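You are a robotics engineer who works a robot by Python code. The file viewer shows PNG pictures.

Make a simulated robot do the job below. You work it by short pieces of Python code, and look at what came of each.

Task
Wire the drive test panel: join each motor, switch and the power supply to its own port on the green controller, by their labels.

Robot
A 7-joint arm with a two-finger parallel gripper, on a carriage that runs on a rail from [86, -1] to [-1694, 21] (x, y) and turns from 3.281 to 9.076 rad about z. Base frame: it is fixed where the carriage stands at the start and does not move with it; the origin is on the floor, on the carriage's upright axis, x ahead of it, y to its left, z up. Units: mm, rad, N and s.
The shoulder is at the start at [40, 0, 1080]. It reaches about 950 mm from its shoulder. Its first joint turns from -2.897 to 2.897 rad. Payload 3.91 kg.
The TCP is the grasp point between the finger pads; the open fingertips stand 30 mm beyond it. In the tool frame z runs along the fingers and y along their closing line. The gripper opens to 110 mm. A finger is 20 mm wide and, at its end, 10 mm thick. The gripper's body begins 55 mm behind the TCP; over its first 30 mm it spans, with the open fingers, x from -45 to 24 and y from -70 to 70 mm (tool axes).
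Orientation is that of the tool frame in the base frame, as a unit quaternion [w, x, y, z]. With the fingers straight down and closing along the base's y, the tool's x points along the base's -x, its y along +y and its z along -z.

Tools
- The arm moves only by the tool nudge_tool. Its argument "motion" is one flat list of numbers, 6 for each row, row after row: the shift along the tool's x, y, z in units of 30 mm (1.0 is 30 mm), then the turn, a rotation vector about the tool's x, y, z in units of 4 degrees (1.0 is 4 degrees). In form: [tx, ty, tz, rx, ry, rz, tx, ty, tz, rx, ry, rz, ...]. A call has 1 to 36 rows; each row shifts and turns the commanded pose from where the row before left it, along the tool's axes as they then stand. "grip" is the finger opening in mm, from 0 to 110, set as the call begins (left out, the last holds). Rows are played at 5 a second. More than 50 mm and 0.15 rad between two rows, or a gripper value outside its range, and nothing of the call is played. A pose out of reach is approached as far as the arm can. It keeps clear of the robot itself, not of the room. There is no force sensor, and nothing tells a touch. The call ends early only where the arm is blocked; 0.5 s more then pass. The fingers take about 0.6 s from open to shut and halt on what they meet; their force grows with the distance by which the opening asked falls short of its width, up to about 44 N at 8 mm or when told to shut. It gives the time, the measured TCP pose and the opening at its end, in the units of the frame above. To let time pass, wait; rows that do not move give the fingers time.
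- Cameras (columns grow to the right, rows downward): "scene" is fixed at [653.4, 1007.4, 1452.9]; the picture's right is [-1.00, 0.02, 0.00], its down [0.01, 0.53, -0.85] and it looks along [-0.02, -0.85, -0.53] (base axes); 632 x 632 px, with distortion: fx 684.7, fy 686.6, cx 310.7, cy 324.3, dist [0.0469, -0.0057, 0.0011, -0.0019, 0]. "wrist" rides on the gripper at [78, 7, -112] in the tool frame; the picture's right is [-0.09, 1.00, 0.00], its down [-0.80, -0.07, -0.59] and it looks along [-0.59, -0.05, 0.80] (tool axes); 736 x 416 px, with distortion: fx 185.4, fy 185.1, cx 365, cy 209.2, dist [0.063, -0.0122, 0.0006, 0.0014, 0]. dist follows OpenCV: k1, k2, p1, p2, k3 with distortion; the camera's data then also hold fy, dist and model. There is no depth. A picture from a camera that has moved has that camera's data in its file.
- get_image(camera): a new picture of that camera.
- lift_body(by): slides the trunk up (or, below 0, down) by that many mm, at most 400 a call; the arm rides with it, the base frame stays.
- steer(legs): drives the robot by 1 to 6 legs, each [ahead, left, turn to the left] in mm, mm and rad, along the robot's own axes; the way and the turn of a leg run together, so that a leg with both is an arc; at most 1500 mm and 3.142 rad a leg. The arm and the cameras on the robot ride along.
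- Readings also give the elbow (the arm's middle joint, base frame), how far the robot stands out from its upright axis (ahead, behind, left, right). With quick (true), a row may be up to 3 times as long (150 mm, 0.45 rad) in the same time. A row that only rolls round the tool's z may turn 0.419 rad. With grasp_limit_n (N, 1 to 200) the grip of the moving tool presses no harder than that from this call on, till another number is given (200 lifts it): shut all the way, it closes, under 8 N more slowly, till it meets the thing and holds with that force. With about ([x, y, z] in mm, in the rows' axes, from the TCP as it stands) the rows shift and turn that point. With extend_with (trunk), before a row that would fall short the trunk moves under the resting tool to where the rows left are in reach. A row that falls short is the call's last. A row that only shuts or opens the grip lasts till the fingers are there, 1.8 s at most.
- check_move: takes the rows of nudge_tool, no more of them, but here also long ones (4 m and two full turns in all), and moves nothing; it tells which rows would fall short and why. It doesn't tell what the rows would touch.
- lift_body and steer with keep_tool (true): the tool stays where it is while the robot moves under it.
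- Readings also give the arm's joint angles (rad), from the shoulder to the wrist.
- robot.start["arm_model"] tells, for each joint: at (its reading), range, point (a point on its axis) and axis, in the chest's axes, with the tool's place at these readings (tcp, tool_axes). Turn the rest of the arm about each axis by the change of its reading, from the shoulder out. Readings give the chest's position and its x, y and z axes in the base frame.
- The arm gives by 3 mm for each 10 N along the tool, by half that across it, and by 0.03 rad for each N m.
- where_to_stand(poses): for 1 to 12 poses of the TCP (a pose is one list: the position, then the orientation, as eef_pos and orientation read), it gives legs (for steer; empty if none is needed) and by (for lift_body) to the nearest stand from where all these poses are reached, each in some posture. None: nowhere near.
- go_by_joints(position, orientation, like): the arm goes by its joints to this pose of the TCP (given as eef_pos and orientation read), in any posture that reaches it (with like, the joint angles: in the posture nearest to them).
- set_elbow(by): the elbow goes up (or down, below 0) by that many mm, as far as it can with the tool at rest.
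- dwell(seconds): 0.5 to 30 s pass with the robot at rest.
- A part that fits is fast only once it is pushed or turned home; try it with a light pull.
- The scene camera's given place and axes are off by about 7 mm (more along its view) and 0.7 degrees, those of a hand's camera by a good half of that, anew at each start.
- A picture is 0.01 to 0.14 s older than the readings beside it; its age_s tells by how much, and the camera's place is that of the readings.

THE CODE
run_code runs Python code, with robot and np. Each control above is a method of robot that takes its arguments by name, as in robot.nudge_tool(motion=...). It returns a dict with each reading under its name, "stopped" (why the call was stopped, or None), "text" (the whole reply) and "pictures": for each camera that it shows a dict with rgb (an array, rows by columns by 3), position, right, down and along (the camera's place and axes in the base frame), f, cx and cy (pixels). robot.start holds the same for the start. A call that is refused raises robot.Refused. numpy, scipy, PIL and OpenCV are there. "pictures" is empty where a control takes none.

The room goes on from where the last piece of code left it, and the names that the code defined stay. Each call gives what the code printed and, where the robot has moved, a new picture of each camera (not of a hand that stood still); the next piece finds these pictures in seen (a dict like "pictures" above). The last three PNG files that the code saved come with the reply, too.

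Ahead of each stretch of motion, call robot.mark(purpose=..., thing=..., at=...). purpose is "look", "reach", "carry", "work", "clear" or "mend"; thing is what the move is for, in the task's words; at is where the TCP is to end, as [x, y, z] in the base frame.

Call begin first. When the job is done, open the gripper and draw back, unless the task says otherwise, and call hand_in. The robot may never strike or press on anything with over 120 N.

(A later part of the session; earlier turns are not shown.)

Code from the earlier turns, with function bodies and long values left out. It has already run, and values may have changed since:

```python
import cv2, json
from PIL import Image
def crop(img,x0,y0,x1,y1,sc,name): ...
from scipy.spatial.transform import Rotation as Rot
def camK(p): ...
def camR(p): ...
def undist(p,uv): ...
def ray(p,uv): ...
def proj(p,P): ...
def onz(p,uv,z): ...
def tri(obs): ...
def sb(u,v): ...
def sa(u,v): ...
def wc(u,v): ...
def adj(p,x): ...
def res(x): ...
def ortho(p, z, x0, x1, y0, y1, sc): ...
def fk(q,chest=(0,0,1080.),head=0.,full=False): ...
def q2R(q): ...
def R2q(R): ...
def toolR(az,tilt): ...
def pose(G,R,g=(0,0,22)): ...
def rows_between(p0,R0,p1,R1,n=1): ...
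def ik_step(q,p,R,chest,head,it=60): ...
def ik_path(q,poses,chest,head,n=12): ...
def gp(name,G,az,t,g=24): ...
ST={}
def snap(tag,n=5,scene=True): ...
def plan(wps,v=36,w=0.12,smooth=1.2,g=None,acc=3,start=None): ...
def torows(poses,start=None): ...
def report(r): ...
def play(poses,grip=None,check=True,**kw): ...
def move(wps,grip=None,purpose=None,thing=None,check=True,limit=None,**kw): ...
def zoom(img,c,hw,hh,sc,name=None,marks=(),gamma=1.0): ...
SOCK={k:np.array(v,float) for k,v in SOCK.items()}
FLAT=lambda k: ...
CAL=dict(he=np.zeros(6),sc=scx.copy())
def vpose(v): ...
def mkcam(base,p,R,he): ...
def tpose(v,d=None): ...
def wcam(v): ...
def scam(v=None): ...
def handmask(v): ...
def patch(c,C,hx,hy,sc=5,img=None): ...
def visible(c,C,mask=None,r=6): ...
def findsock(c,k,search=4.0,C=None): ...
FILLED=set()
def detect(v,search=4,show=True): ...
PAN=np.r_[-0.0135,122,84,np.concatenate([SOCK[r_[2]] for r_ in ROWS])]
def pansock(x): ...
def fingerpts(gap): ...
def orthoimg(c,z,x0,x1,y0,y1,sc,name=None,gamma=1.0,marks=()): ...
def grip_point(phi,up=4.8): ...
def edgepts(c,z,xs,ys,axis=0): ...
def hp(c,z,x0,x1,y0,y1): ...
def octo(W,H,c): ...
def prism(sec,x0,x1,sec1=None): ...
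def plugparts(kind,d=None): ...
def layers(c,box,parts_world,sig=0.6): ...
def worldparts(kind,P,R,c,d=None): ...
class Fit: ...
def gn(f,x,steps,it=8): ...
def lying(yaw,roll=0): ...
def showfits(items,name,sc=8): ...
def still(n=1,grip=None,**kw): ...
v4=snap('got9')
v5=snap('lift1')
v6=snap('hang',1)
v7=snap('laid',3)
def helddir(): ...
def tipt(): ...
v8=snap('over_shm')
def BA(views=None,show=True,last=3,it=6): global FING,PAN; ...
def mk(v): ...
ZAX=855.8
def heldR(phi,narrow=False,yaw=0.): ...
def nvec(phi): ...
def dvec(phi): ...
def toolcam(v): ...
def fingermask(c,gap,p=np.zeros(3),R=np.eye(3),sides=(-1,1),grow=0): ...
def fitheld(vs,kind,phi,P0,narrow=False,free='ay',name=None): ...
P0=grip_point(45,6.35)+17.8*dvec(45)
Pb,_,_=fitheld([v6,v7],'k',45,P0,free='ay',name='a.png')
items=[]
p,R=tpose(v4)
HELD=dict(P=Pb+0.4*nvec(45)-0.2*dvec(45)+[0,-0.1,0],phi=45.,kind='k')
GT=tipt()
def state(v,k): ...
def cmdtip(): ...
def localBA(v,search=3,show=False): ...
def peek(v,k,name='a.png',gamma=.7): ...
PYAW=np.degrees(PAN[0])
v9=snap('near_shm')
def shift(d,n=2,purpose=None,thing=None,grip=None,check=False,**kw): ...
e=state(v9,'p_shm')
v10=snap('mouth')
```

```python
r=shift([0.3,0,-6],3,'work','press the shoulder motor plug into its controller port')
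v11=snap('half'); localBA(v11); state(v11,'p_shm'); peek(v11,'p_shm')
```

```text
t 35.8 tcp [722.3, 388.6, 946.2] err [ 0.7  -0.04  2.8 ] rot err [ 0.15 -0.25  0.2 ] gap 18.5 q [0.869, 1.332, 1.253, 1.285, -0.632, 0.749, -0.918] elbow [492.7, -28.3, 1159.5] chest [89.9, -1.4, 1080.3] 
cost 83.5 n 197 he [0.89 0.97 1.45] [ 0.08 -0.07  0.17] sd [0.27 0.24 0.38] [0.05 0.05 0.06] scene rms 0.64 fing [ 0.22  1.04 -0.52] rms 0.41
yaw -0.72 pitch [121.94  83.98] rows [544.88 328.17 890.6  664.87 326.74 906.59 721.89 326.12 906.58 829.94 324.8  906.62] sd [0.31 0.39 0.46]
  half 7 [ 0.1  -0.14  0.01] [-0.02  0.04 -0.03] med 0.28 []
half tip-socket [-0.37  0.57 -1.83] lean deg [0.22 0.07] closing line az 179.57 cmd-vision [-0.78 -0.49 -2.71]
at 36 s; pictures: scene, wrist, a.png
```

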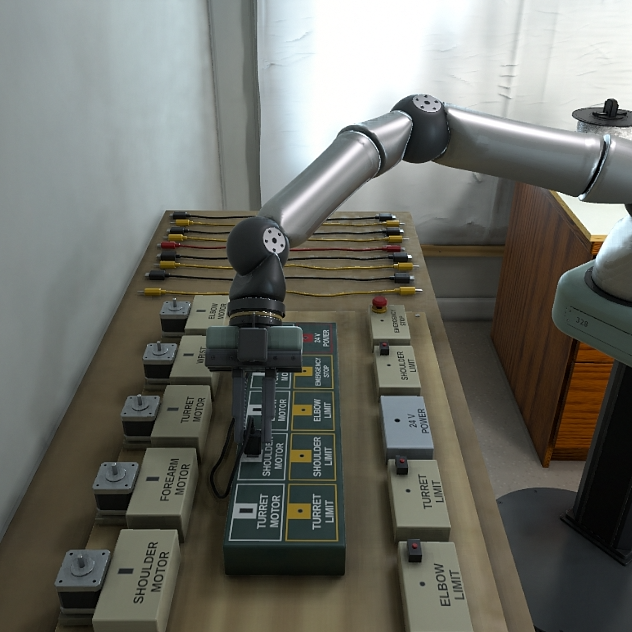

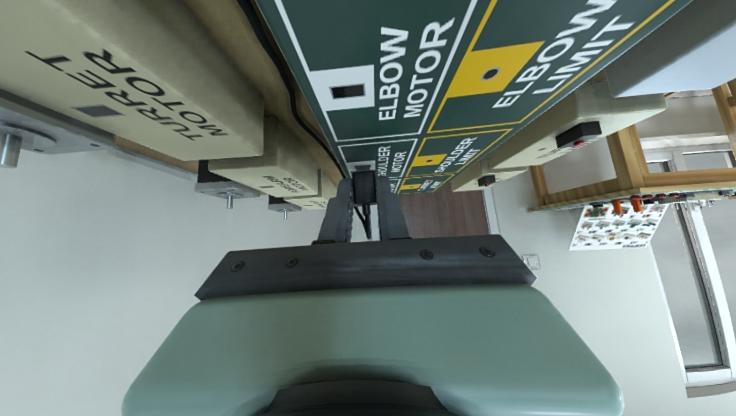

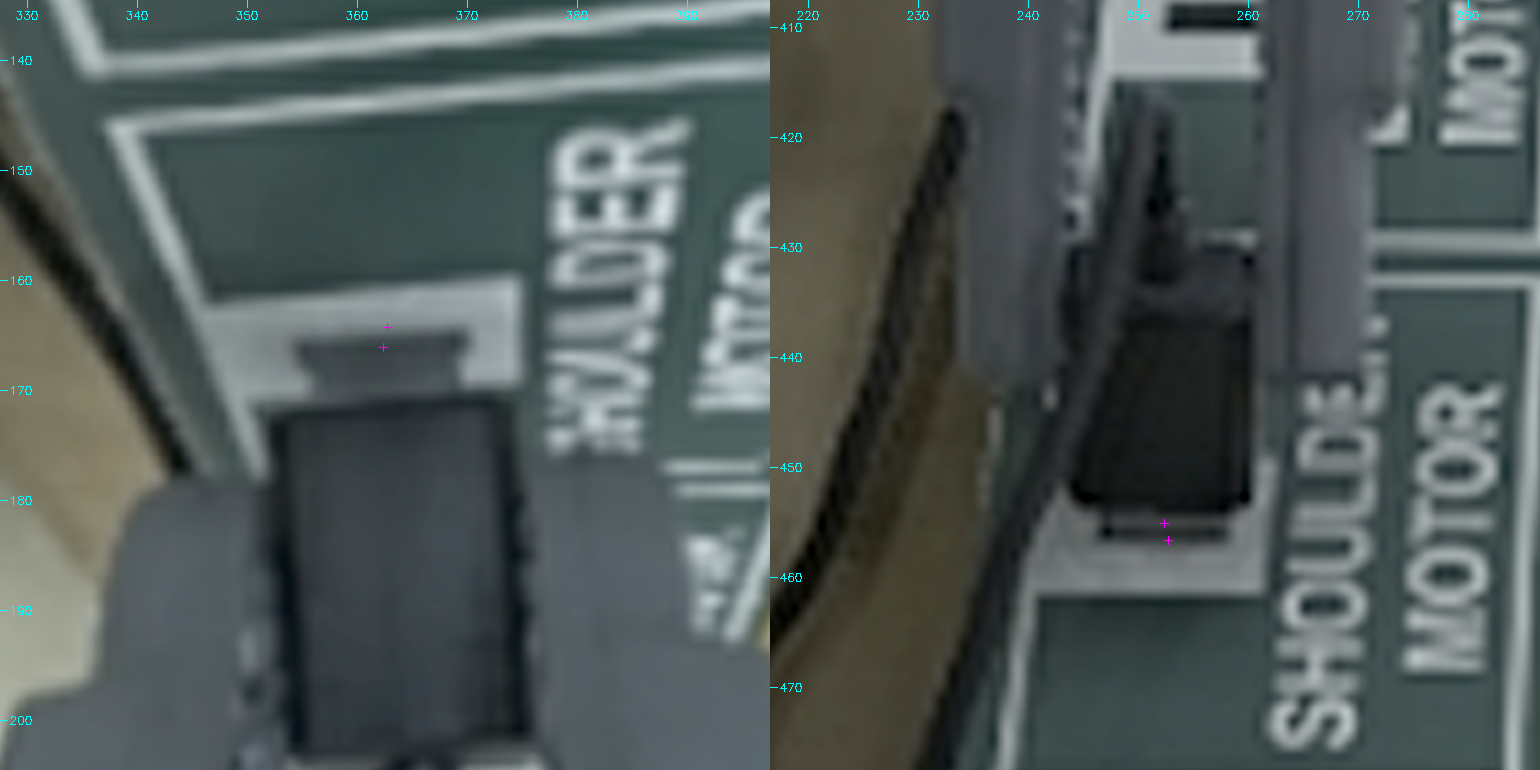

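```python
r=shift([0,0,-4],3,'work','press the shoulder motor plug into its controller port')
v12=snap('half2'); localBA(v12); state(v12,'p_shm'); peek(v12,'p_shm')
```

```text
t 36.7 tcp [722.9, 388.6, 942.2] err [ 1.3  -0.04  2.8 ] rot err [ 0.41 -0.21  0.3 ] gap 18.5 q [0.871, 1.337, 1.253, 1.285, -0.63, 0.744, -0.923] elbow [493.3, -29.1, 1158.0] chest [90.1, -0.7, 1079.8] 
cost 89.3 n 211 he [0.85 0.92 1.51] [ 0.06 -0.07  0.17] sd [0.26 0.23 0.37] [0.05 0.04 0.06] scene rms 0.65 fing [ 0.21  1.02 -0.52] rms 0.41
yaw -0.71 pitch [121.95  84.  ] rows [544.85 328.17 890.5  664.86 326.77 906.48 721.88 326.16 906.47 829.93 324.88 906.51] sd [0.28 0.38 0.44]
  half2 7 [0.3  0.08 0.63] [-0.01  0.04  0.02] med 0.25 []
half2 tip-socket [-0.21  0.48 -4.16] lean deg [0.28 0.35] closing line az 179.57 cmd-vision [-0.93 -0.45 -4.27]
at 37 s; pictures: scene, wrist, a.png
```

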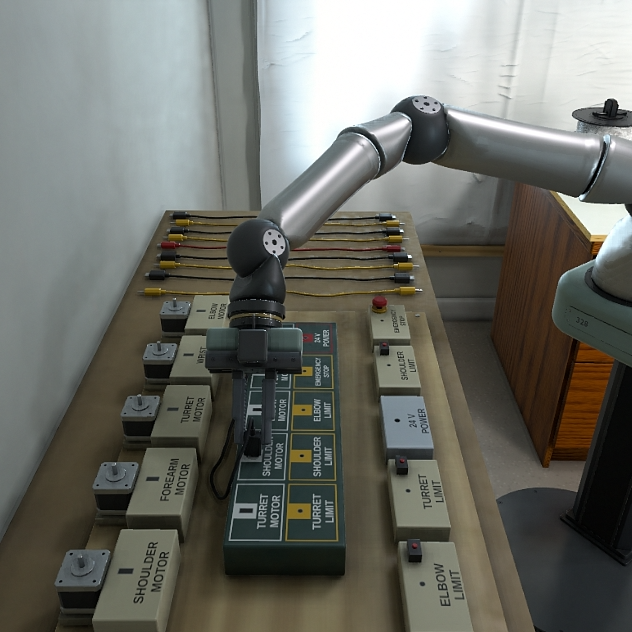

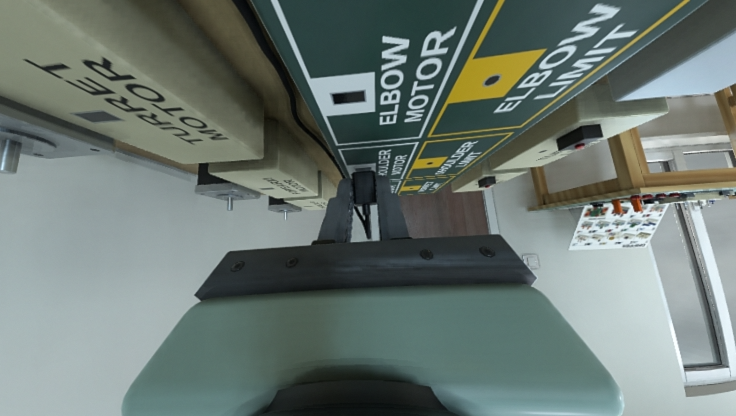

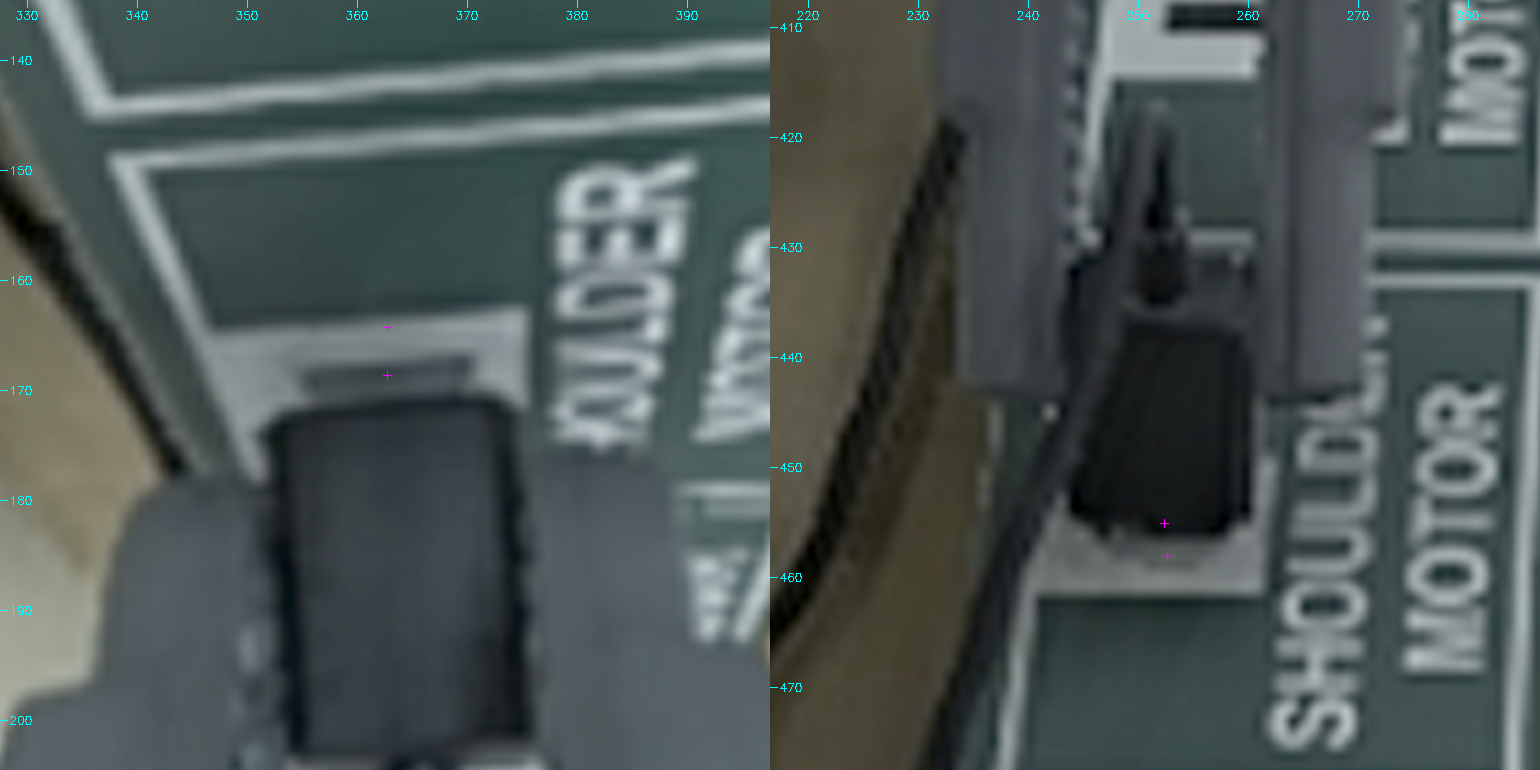

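```python
r=shift([0,0,-7],4,'work','press the shoulder motor plug into its controller port')
v13=snap('home'); localBA(v13); state(v13,'p_shm'); peek(v13,'p_shm')
print(fitheld([v13],'k',45,HELD['P'],free='ay'))
```

```text
t 37.6 tcp [721.9, 388.5, 940.2] err [ 0.3  -0.14  7.8 ] rot err [ 0.59 -0.18  0.23] gap 18.5 q [0.871, 1.344, 1.251, 1.285, -0.632, 0.737, -0.929] elbow [488.6, -27.0, 1153.3] chest [90.0, -0.6, 1079.8] 
cost 100.3 n 225 he [0.83 0.93 1.49] [ 0.07 -0.06  0.17] sd [0.26 0.23 0.37] [0.05 0.04 0.06] scene rms 0.65 fing [ 0.21  1.03 -0.51] rms 0.41
yaw -0.71 pitch [121.95  84.  ] rows [544.83 328.17 890.53 664.84 326.77 906.5  721.84 326.15 906.49 829.89 324.87 906.52] sd [0.27 0.36 0.43]
  home 7 [ 0.06 -0.04 -0.15] [-0.11 -0.05  0.  ] med 0.39 []
home tip-socket [-0.08  0.6  -8.26] lean deg [0.25 0.46] closing line az 179.52 cmd-vision [-1.02 -0.57 -7.19]
(array([ 7.84,  0.28, 38.3 ]), {'a': np.float64(0.06), 'y': np.float64(0.22)}, np.float64(1.49))
at 38 s; pictures: scene, wrist, a.png
```

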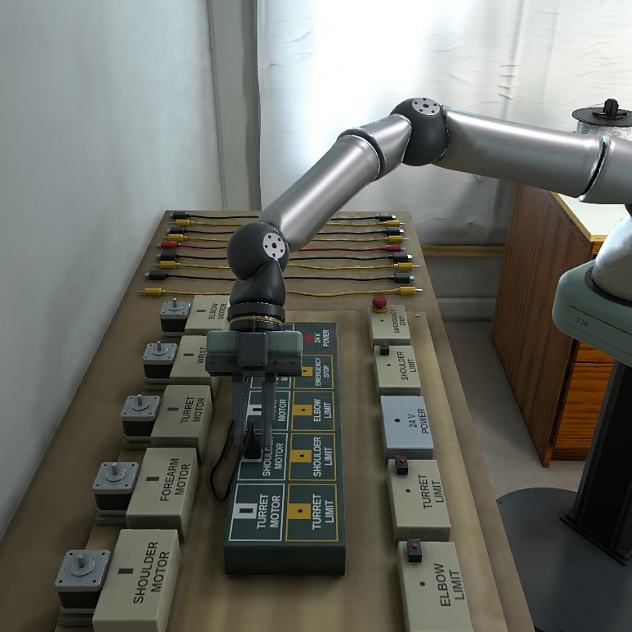

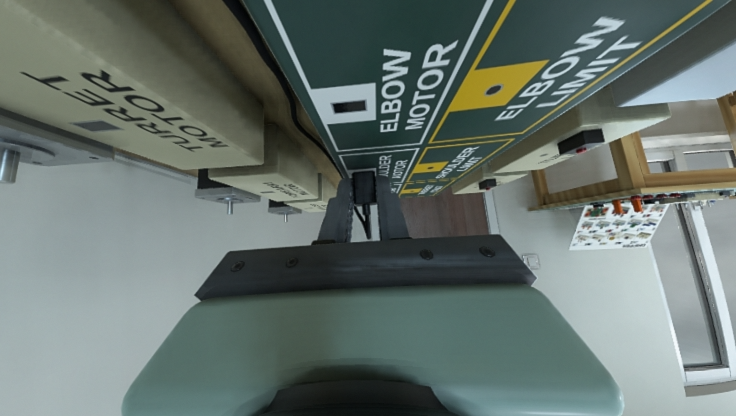

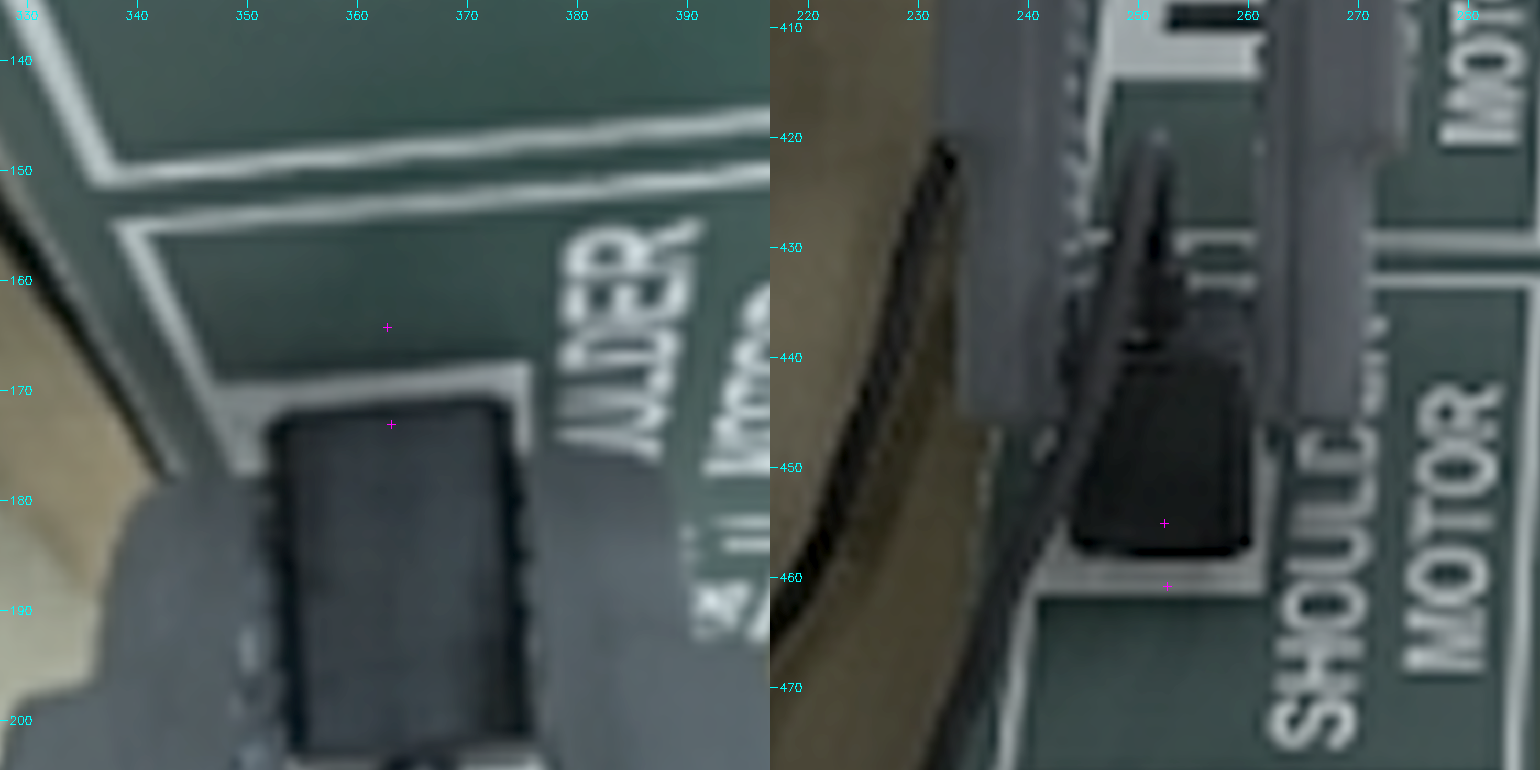

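```python
r=shift([0,0,-2.5],2,'work','press the shoulder motor plug into its controller port')
v14=snap('home2'); localBA(v14); state(v14,'p_shm'); peek(v14,'p_shm')
print(fitheld([v14],'k',45,HELD['P'],free='ay'))
```

```text
t 38.2 tcp [721.9, 388.3, 940.0] err [ 0.3  -0.34 10.1 ] rot err [ 0.95 -0.27  0.02] gap 18.5 q [0.873, 1.349, 1.255, 1.285, -0.63, 0.735, -0.932] elbow [492.4, -30.4, 1150.2] chest [89.6, -1.0, 1079.8] 
cost 113.7 n 239 he [0.84 0.91 1.49] [ 0.06 -0.06  0.16] sd [0.25 0.23 0.36] [0.05 0.04 0.06] scene rms 0.67 fing [ 0.21  1.03 -0.51] rms 0.41
yaw -0.72 pitch [121.96  84.01] rows [544.85 328.17 890.57 664.87 326.78 906.53 721.85 326.16 906.52 829.9  324.87 906.55] sd [0.26 0.35 0.42]
  home2 7 [-0.12 -0.11 -0.2 ] [-0.   -0.02  0.1 ] med 0.55 []
home2 tip-socket [-0.05  0.63 -8.31] lean deg [0.25 0.92] closing line az 179.45 cmd-vision [-1.07 -0.62 -9.68]
(array([ 7.88,  0.29, 38.33]), {'a': np.float64(0.11), 'y': np.float64(0.23)}, np.float64(1.49))
at 38 s; pictures: scene, wrist, a.png
```

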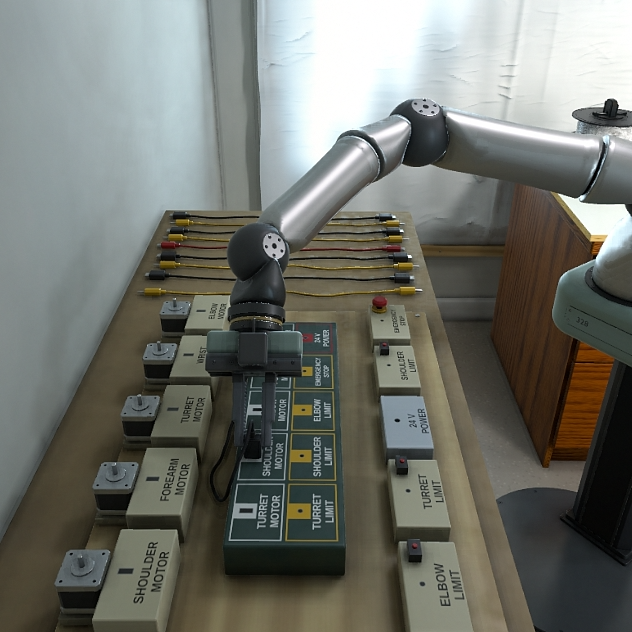

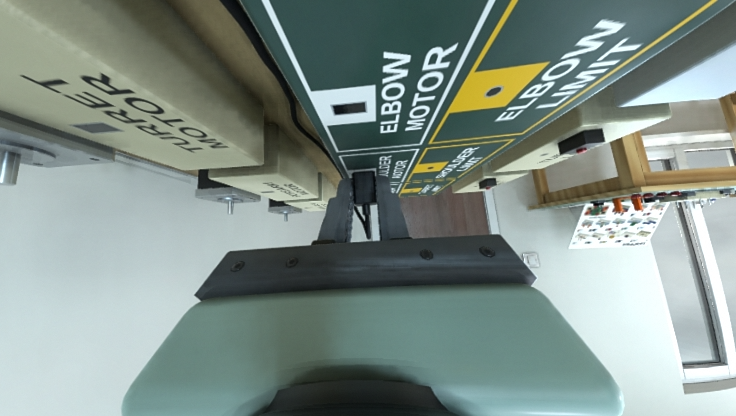

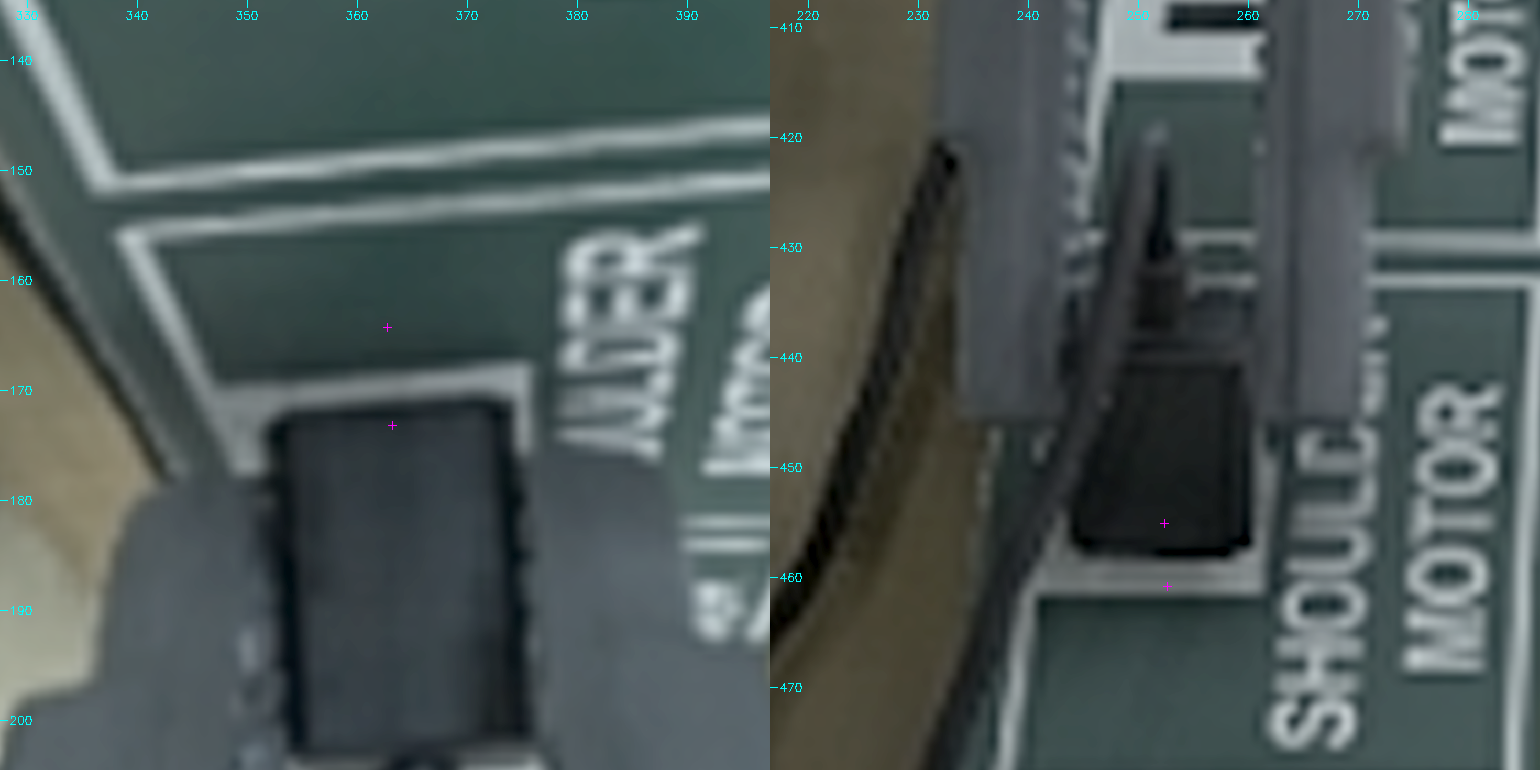

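```python
r=shift([0.8,0.5,11.2],4,'work','light pull on the shoulder motor plug')
v15=snap('pull'); localBA(v15); state(v15,'p_shm'); peek(v15,'p_shm')
```

```text
t 39.2 tcp [722.1, 389.0, 940.4] err [-0.3  -0.14 -0.7 ] rot err [-0.18 -0.07  0.19] gap 18.5 q [0.864, 1.335, 1.244, 1.281, -0.63, 0.745, -0.923] elbow [491.7, -27.7, 1159.3] chest [90.8, -2.6, 1079.9] 
cost 116.4 n 253 he [0.85 0.92 1.47] [ 0.06 -0.07  0.16] sd [0.25 0.22 0.36] [0.05 0.04 0.05] scene rms 0.68 fing [ 0.21  1.03 -0.52] rms 0.41
yaw -0.73 pitch [121.97  84.01] rows [544.9  328.18 890.62 664.92 326.77 906.58 721.9  326.15 906.57 829.95 324.85 906.6 ] sd [0.25 0.35 0.41]
  pull 7 [-0.52 -0.04 -0.39] [ 0.02 -0.01  0.04] med 0.20 []
pull tip-socket [ 0.01  0.57 -8.32] lean deg [ 0.12 -0.17] closing line az 179.56 cmd-vision [-0.38 -0.05  1.49]
at 39 s; pictures: scene, wrist, a.png
```

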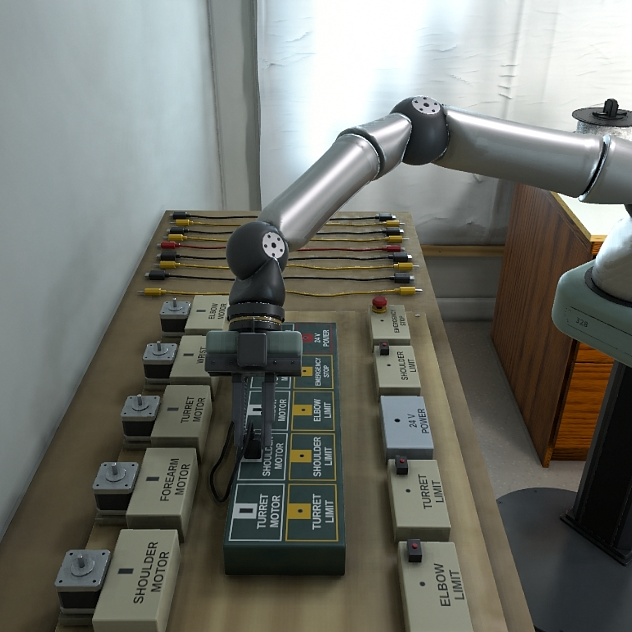

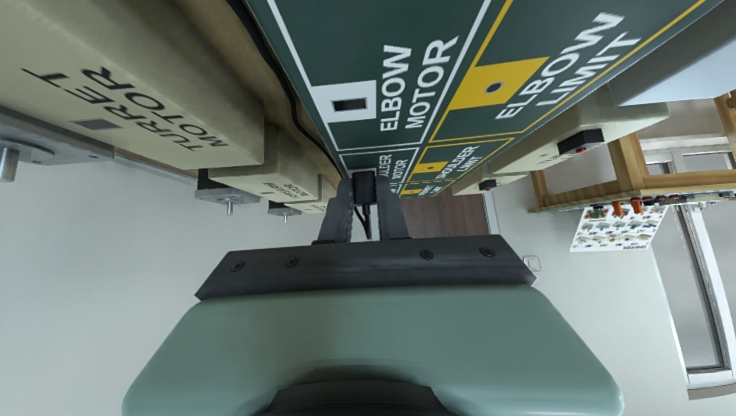

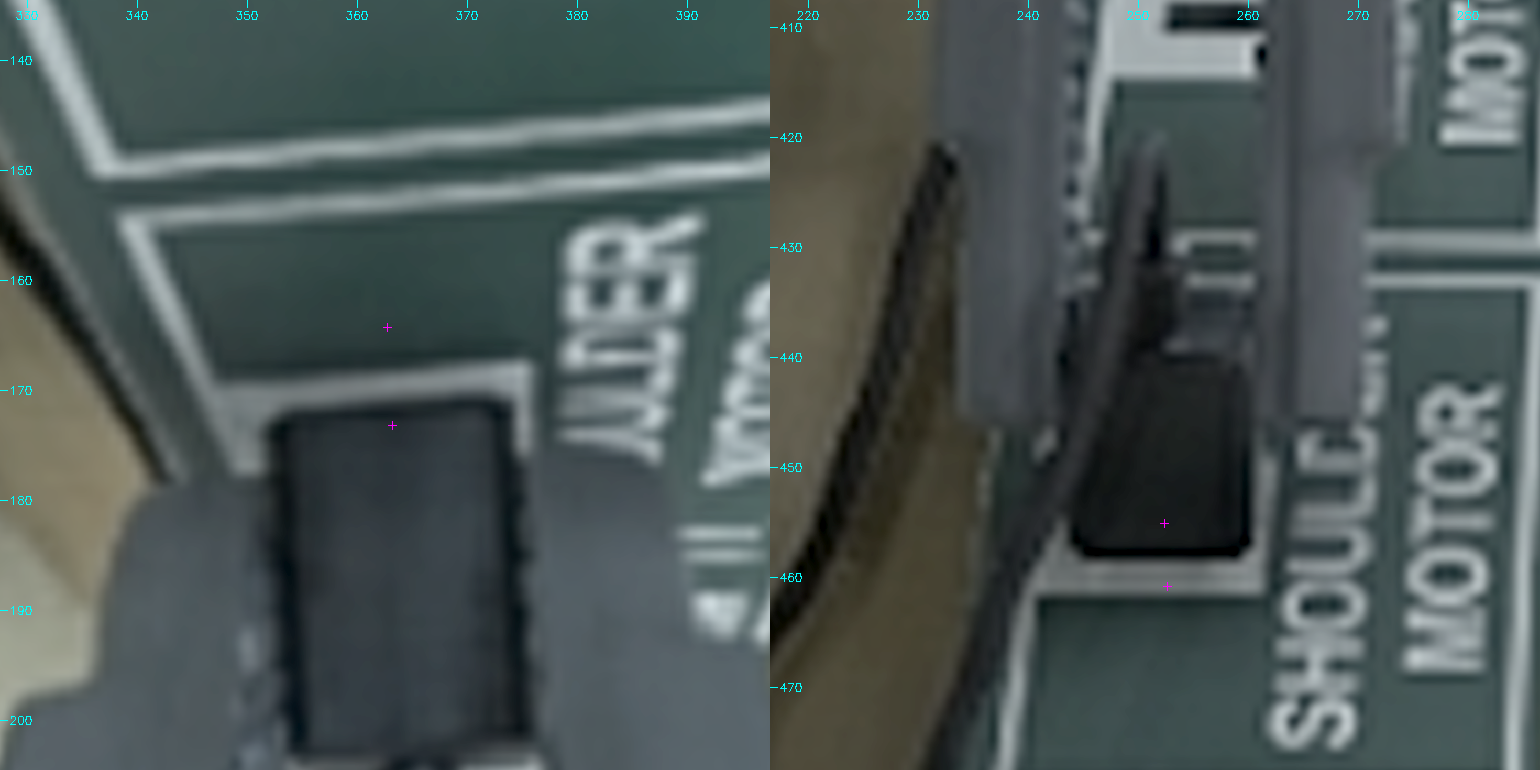

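```python
def release(thing,gap=33):
    robot.mark(purpose='clear',thing=thing,at=[float(x) for x in ST['p']-30*ST['R'][:,2]])
    return still(1,gap)
release('shoulder motor plug in its controller port')
GT=grip_point(67,3.0); G0=ST['p']+ST['R']@GT; z=ST['R'][:,2]
r=move([(G0-32*z+[0,0,6],ST['R'],14),((705,300,1005),toolR(265,-15)),((686,180,970),toolR(255,23))],v=30,purpose='reach',thing='free plug of the shoulder motor lead')
v16=snap('overB'); localBA(v16)
zoom(v16['w']['rgb'],(365,160),90,70,6,'a.png',gamma=.7); zoom(v16['s'],(280,390),80,120,5,'b.png',gamma=.7);
```

```text
t 40.0 tcp [722.8, 387.4, 941.0] err [ 0.4  -1.74 -0.1 ] rot err [-0.39 -0.03 -0.32] gap 32.8 q [0.866, 1.328, 1.241, 1.286, -0.63, 0.738, -0.911] elbow [493.3, -27.6, 1158.4] chest [90.7, -2.6, 1080.2] 
t 43.7 tcp [686.2, 182.0, 998.4] err [-0.45 -0.43 -0.12] rot err [-0.11  0.08  0.23] gap 32.8 q [0.681, 0.923, 0.789, 1.271, -0.855, 1.553, -0.504] elbow [442.1, 37.6, 1289.2] chest [90.7, -2.6, 1080.4] 
cost 117.9 n 259 he [0.87 0.9  1.58] [ 0.06 -0.07  0.15] sd [0.24 0.22 0.34] [0.04 0.04 0.05] scene rms 0.68 fing [ 0.22  1.03 -0.42] rms 0.4
yaw -0.72 pitch [121.97  84.01] rows [544.86 328.26 890.52 664.89 326.87 906.48 721.87 326.25 906.47 829.93 324.96 906.51] sd [0.24 0.32 0.38]
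  overB 3 [ 0.2  -0.5  -0.03] [0.01 0.04 0.01] med 0.21 []
at 44 s; pictures: scene, wrist, a.png, b.png
```

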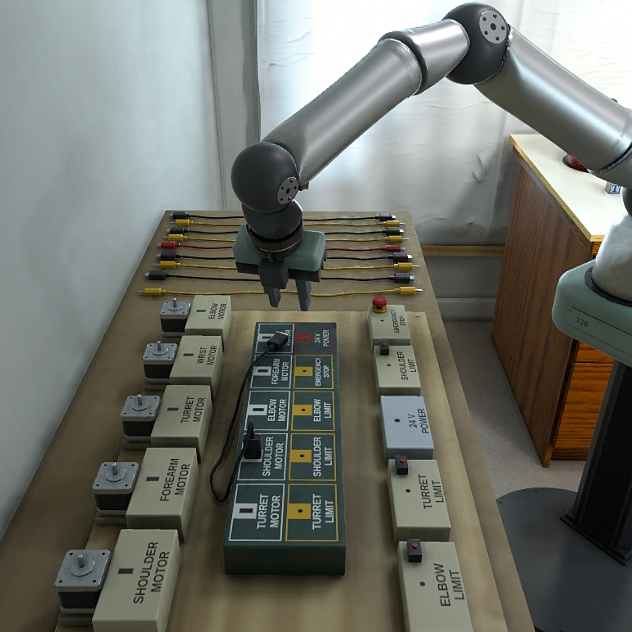

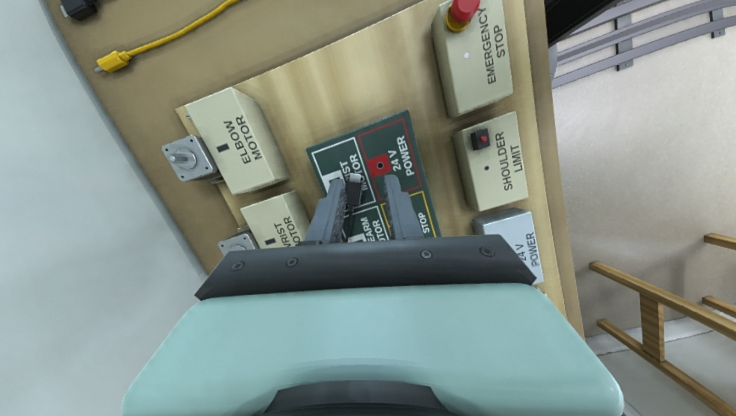

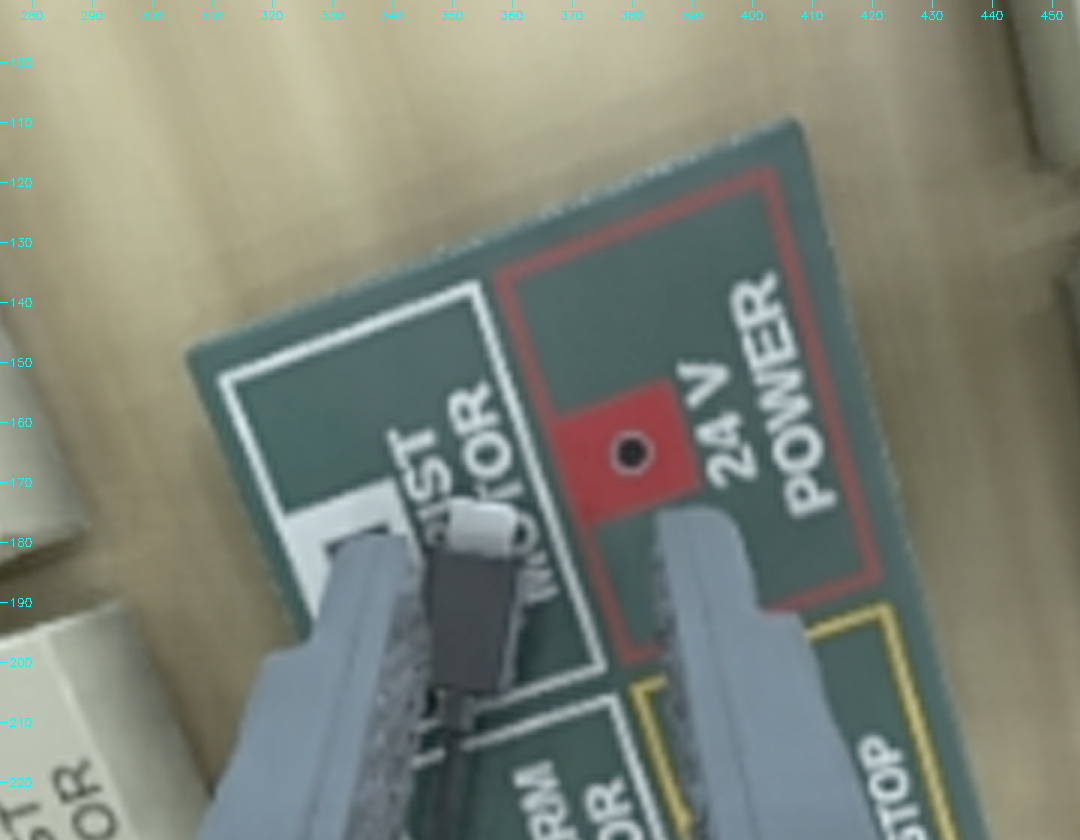

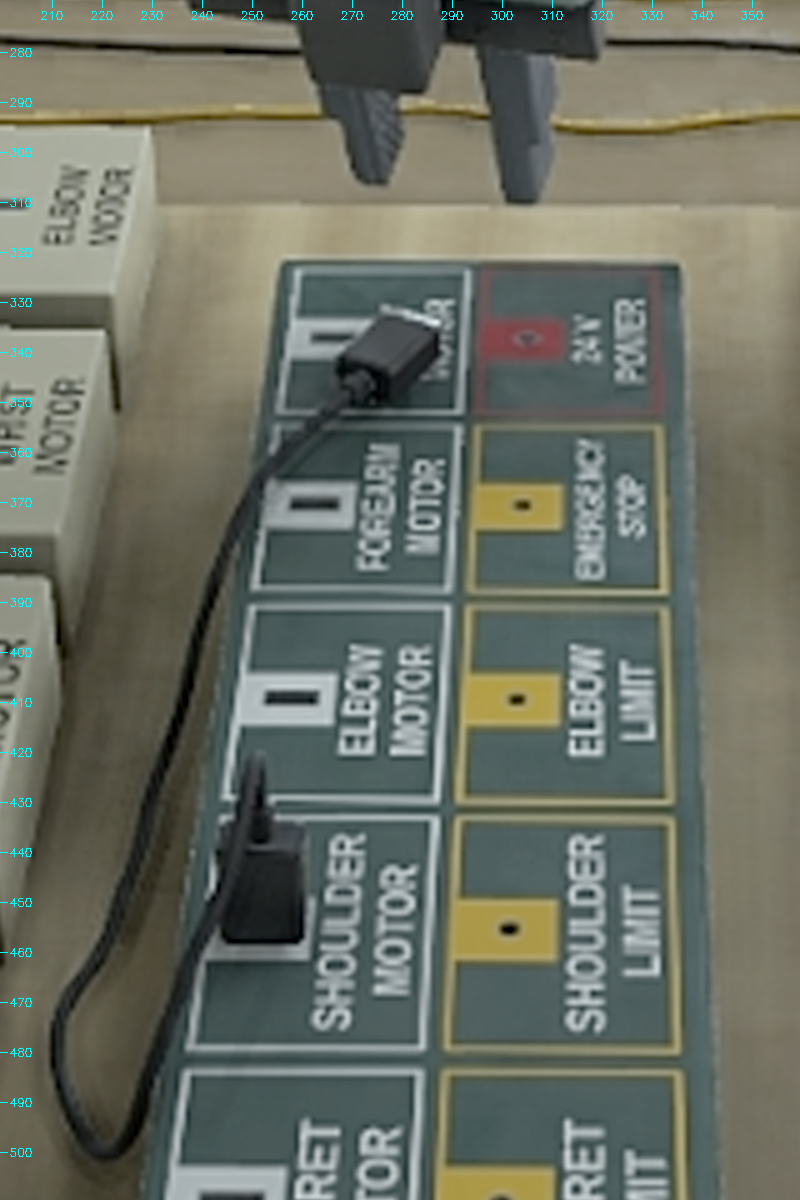

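```python
def toolview(v,plane,val,a0,a1,b0,b1,sc,gamma=.7):
    """scene picture laid on a tool plane: plane 'y' -> (x right, z down); plane 'x' -> (y right, z down)"""
    p,R=tpose(v); A,B=np.meshgrid(np.arange(a0,a1,1/sc),np.arange(b0,b1,1/sc))
    P=np.c_[A.ravel(),np.full(A.size,val),B.ravel()] if plane=='y' else np.c_[np.full(A.size,val),A.ravel(),B.ravel()]
    uv=proj(scam(),P@R.T+p).reshape(A.shape+(2,)).astype(np.float32); o=cv2.remap(v['s'],uv[...,0],uv[...,1],cv2.INTER_CUBIC)
    o=(255*(o/255.)**gamma).astype(np.uint8)
    for a in range(int(a0//20+1)*20,int(a1),20):
        X=int((a-a0)*sc); cv2.putText(o,str(a),(X-10,14),0,0.38,(255,0,255),1)
        for b in range(int(b0//20+1)*20,int(b1),20): cv2.drawMarker(o,(X,int((b-b0)*sc)),(255,0,255),cv2.MARKER_CROSS,5,1)
    for b in range(int(b0//20+1)*20,int(b1),20): cv2.putText(o,str(b),(2,int((b-b0)*sc)+4),0,0.38,(255,0,255),1)
    return o
Image.fromarray(np.hstack([toolview(v7,'y',17,-70,125,-265,55,3.6),toolview(v5,'y',17,-70,125,-265,55,3.6)])).save('a.png')
Image.fromarray(toolview(v8,'x',-45,-90,90,-200,50,4)).save('b.png')
print(SOCK['d_shm'],SOCK['d_fom'],SOCK['p_shm'])
cs=scam(); print('ctrl',onz(cs,[sb(648,128),sb(888,128),sb(916,796),sb(551,796)],906.5))
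print('shm box',onz(cs,[sb(241,747),sb(412,747),sb(353,1021),sb(160,1021)],906.5))
```

```text
[833.   568.89 906.51] [831.46 446.93 906.51] [722.93 410.26 906.47]
ctrl [[738.23 116.88 906.5 ]
 [615.99 116.9  906.5 ]
 [621.36 540.04 906.5 ]
 [742.69 539.46 906.5 ]]
shm box [[850.07 517.67 906.5 ]
 [792.16 518.35 906.5 ]
 [792.36 621.42 906.5 ]
 [849.28 620.54 906.5 ]]
at 44 s; pictures: a.png, b.png
```

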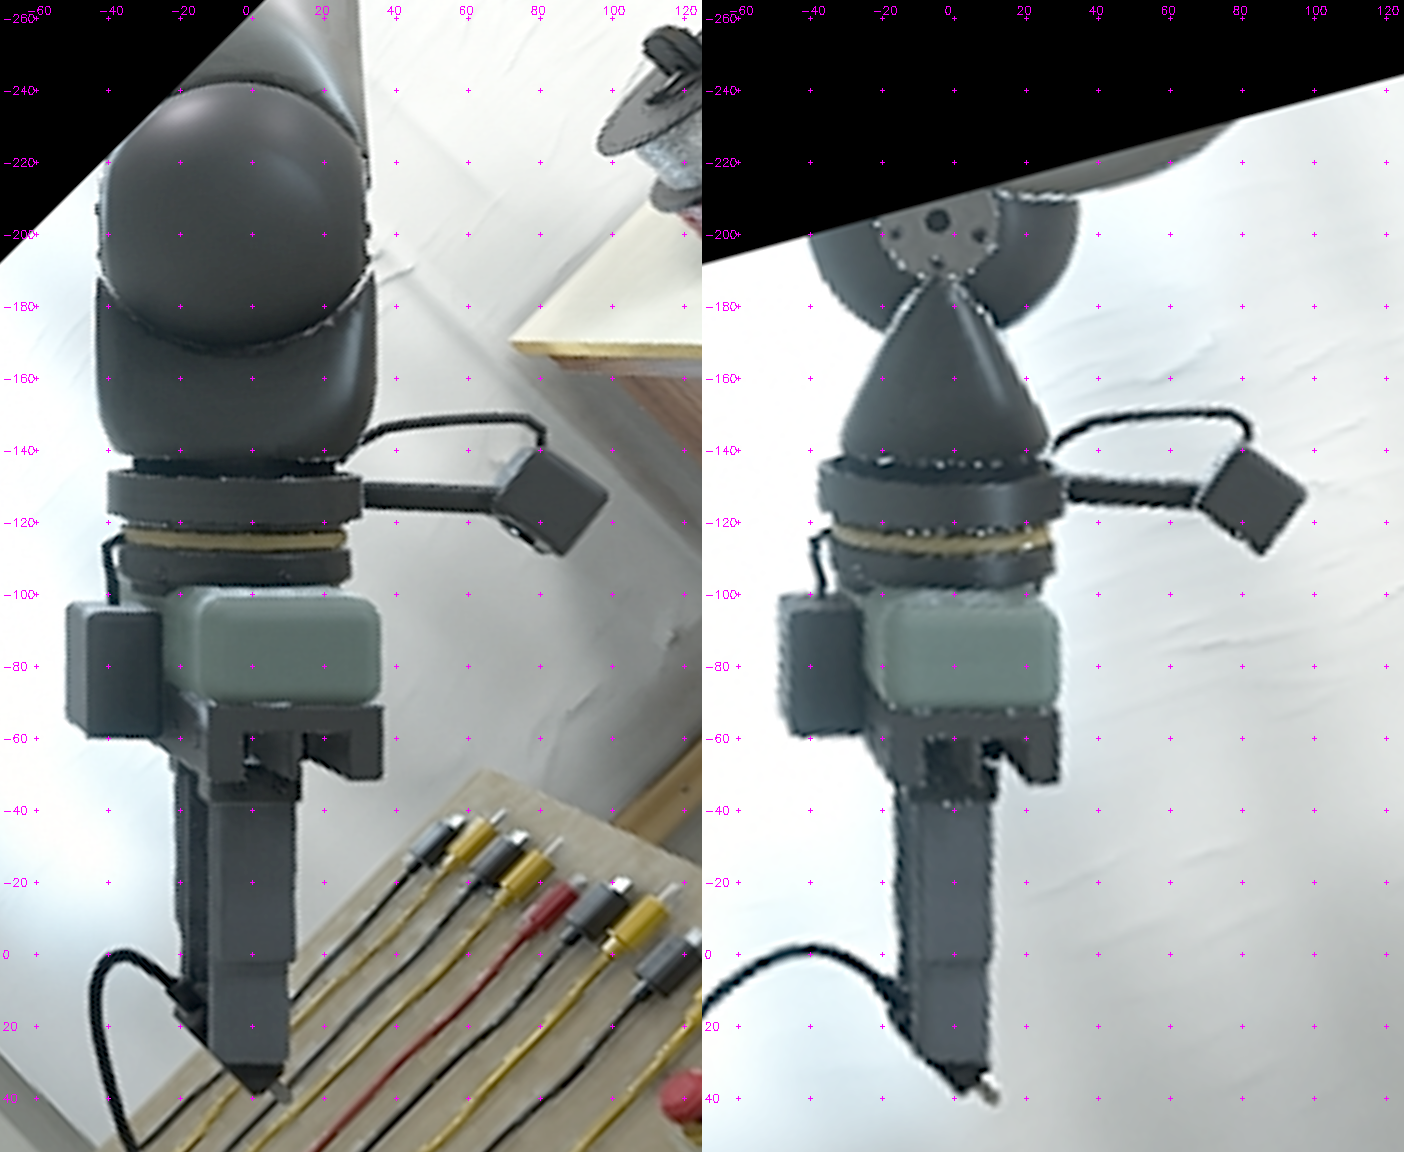

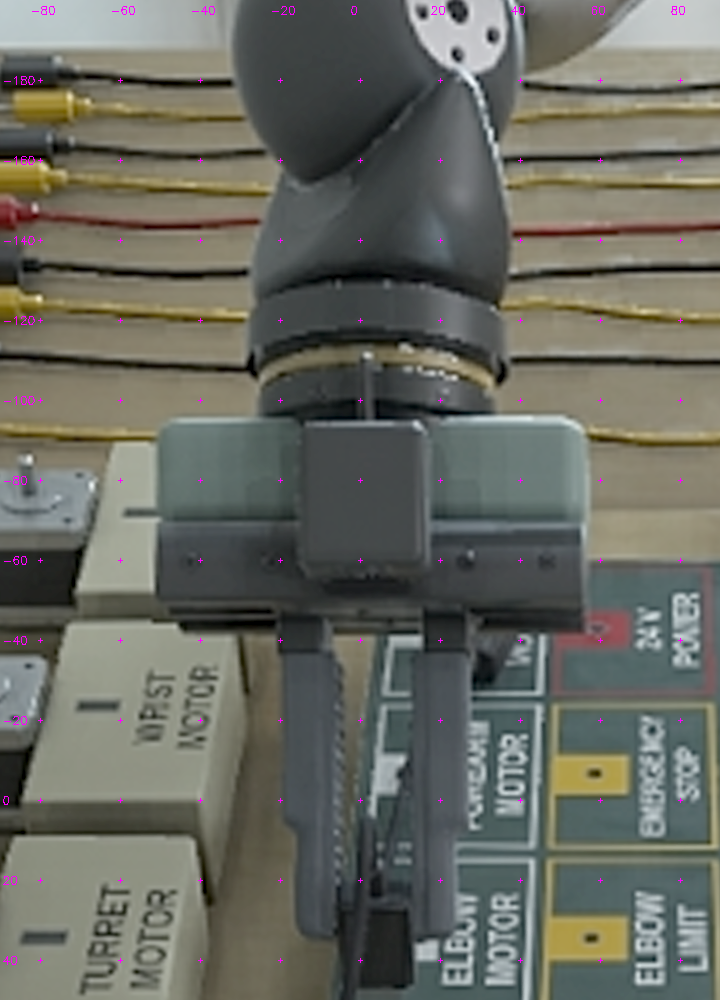

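```python
def fitlying(vs,kind,P0,yaw,z=None,free='xyw',scene=(),name=None,roll=0.,pitch=0.,pad=2):
    P0=np.array(P0,float); Fs=[]
    def pr(x):
        q=dict(zip(free,x)); return P0+[q.get('x',0),q.get('y',0),q.get('z',0)],Rot.from_euler('ZYX',[yaw+q.get('w',0),pitch+q.get('p',0),roll+q.get('r',0)],degrees=True).as_matrix()
    x=np.zeros(len(free))
    for rep in range(2):
        Fs=[]
        for v in vs:
            c=wcam(v); Fs.append(Fit(c,kind,*pr(x),mask=fingermask(c,v['rd']['finger_gap'],*tpose(v),grow=1),pad=pad+(rep==0)))
        for v in scene:
            c=scam(v); Fs.append(Fit(c,kind,*pr(x),mask=fingermask(c,v['rd']['finger_gap'],*tpose(v),grow=1),pad=2))
        x,rr=gn(lambda x:np.concatenate([F.res(*pr(x)) for F in Fs]),x,np.array([{'x':.35,'y':.35,'z':.4,'w':1.2,'p':1.5,'r':4}[k] for k in free]))
    if name: showfits([(F,*pr(x),None) for F in Fs],name,7)
    P,R=pr(x); q=dict(zip(free,x)); print('front',P,'yaw %.1f pitch %.1f roll %.1f rms %.2f'%(yaw+q.get('w',0),pitch+q.get('p',0),roll+q.get('r',0),rr.std()))
    return P,yaw+q.get('w',0)
c=wcam(v16); a=onz(c,(354.5,182),919.2)[0]; b=onz(c,(351.3,204.3),919.2)[0]; yw=np.degrees(np.arctan2(*(a-b)[1::-1]))%360; print(a,b,yw)
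PB,YB=fitlying([v16],'k',[a[0],a[1],912.9],yw,free='xyzwpr',scene=[v16],name='a.png')
PB,YB=fitlying([v16],'k',[PB[0],PB[1],912.9],YB,scene=[v16])
# joint angles for the regrip and the far motor, over the elbow's swivel
def ik_all(p,R,chest,head,n=60):
    out=[]; rng=np.random.default_rng(0)
    for i in range(n):
        q=rng.uniform([-1,0.3,-1.5,0.3,-2.8,-1.8,-2.9],[1.5,1.8,1.5,2,2.8,1.8,2.9]); q,ep,er=ik_step(q,p,R,chest,head,100)
        if ep<0.5 and er<0.003: out.append(np.r_[q,fk(q,chest,head,True)[2][3][2]])
    return np.array(sorted(out,key=lambda a:-a[7]))
for nm,S in (('regrip',SOCK['p_elm']),('motor',SOCK['d_shm'])):
    R=toolR(PYAW,70); g=np.array([10,0,30.])+4*np.array([-np.cos(np.radians(70)),0,-np.sin(np.radians(70))])
    p=S+[0,0,26]-R@g; print(nm,np.linalg.norm(p-205*R[:,2]-[122.7,21.5,1000])); print(ik_all(p,R,(90.5,-2,1000),0.635,24)[:12])
```

```text
[696.06 166.81 919.2 ] [708.65 189.83 919.2 ] 241.32186756269425
front [697.35 166.33 912.16] yaw 242.2 pitch 0.3 roll -0.6 rms 1.40
front [697.43 166.45 912.9 ] yaw 241.7 pitch 0.0 roll 0.0 rms 1.49
regrip 487.86874174554913
[[   0.09    0.65    0.17    1.92   -2.19    0.88   -0.57 1281.  ]
 [   0.12    0.65    0.21    1.92   -2.19    0.9    -0.58 1280.24]
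 [   0.16    0.66    0.26    1.92   -2.2     0.92   -0.6  1278.98]
 [   0.27    0.68    0.4     1.92   -2.21    0.98   -0.66 1274.1 ]
 [   0.29    0.68    0.43    1.92   -2.22    1.     -0.67 1272.58]
 [   0.4     0.72    0.57    1.92    0.9    -1.06    2.41 1264.2 ]
 [  -0.58    0.77   -0.69    1.92    0.93   -0.5     3.   1253.2 ]
 [  -0.58    0.77   -0.69    1.92    0.93   -0.5     3.   1253.2 ]
 [   0.53    0.79    0.74    1.92    0.86   -1.15    2.33 1247.87]
 [  -0.74    0.89   -0.93    1.92    0.79   -0.36   -3.   1221.16]
 [  -0.74    0.89   -0.93    1.92    0.79   -0.36   -3.   1221.15]
 [  -0.74    0.89   -0.93    1.92    0.79   -0.36   -3.   1221.15]]
motor 736.5939700061938
[[  -0.21    1.33    0.01    0.49   -1.33    0.82   -1.56 1054.15]
 [  -0.18    1.33    0.13    0.49   -1.45    0.85   -1.55 1053.72]
 [  -0.3     1.35   -0.41    0.49    2.25   -0.73    1.52 1050.08]
 [  -0.11    1.35    0.41    0.49   -1.71    0.92   -1.55 1050.01]
 [  -0.11    1.35    0.43    0.49   -1.73    0.92   -1.55 1049.7 ]
 [  -0.09    1.36    0.54    0.49   -1.83    0.95   -1.56 1047.1 ]
 [  -0.08    1.36    0.55    0.49    1.3    -0.95    1.58 1046.69]
 [  -0.06    1.38    0.7     0.49    1.17   -0.99    1.57 1042.3 ]
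 [  -0.04    1.4     0.81    0.49    1.07   -1.01    1.55 1038.45]
 [  -0.02    1.42    0.91    0.49    0.98   -1.03    1.54 1034.49]
 [  -0.39    1.42   -0.91    0.49    2.86   -0.66    1.36 1034.35]
 [  -0.      1.45    1.06    0.49    0.84   -1.06    1.51 1027.74]]
at 44 s; pictures: a.png
```

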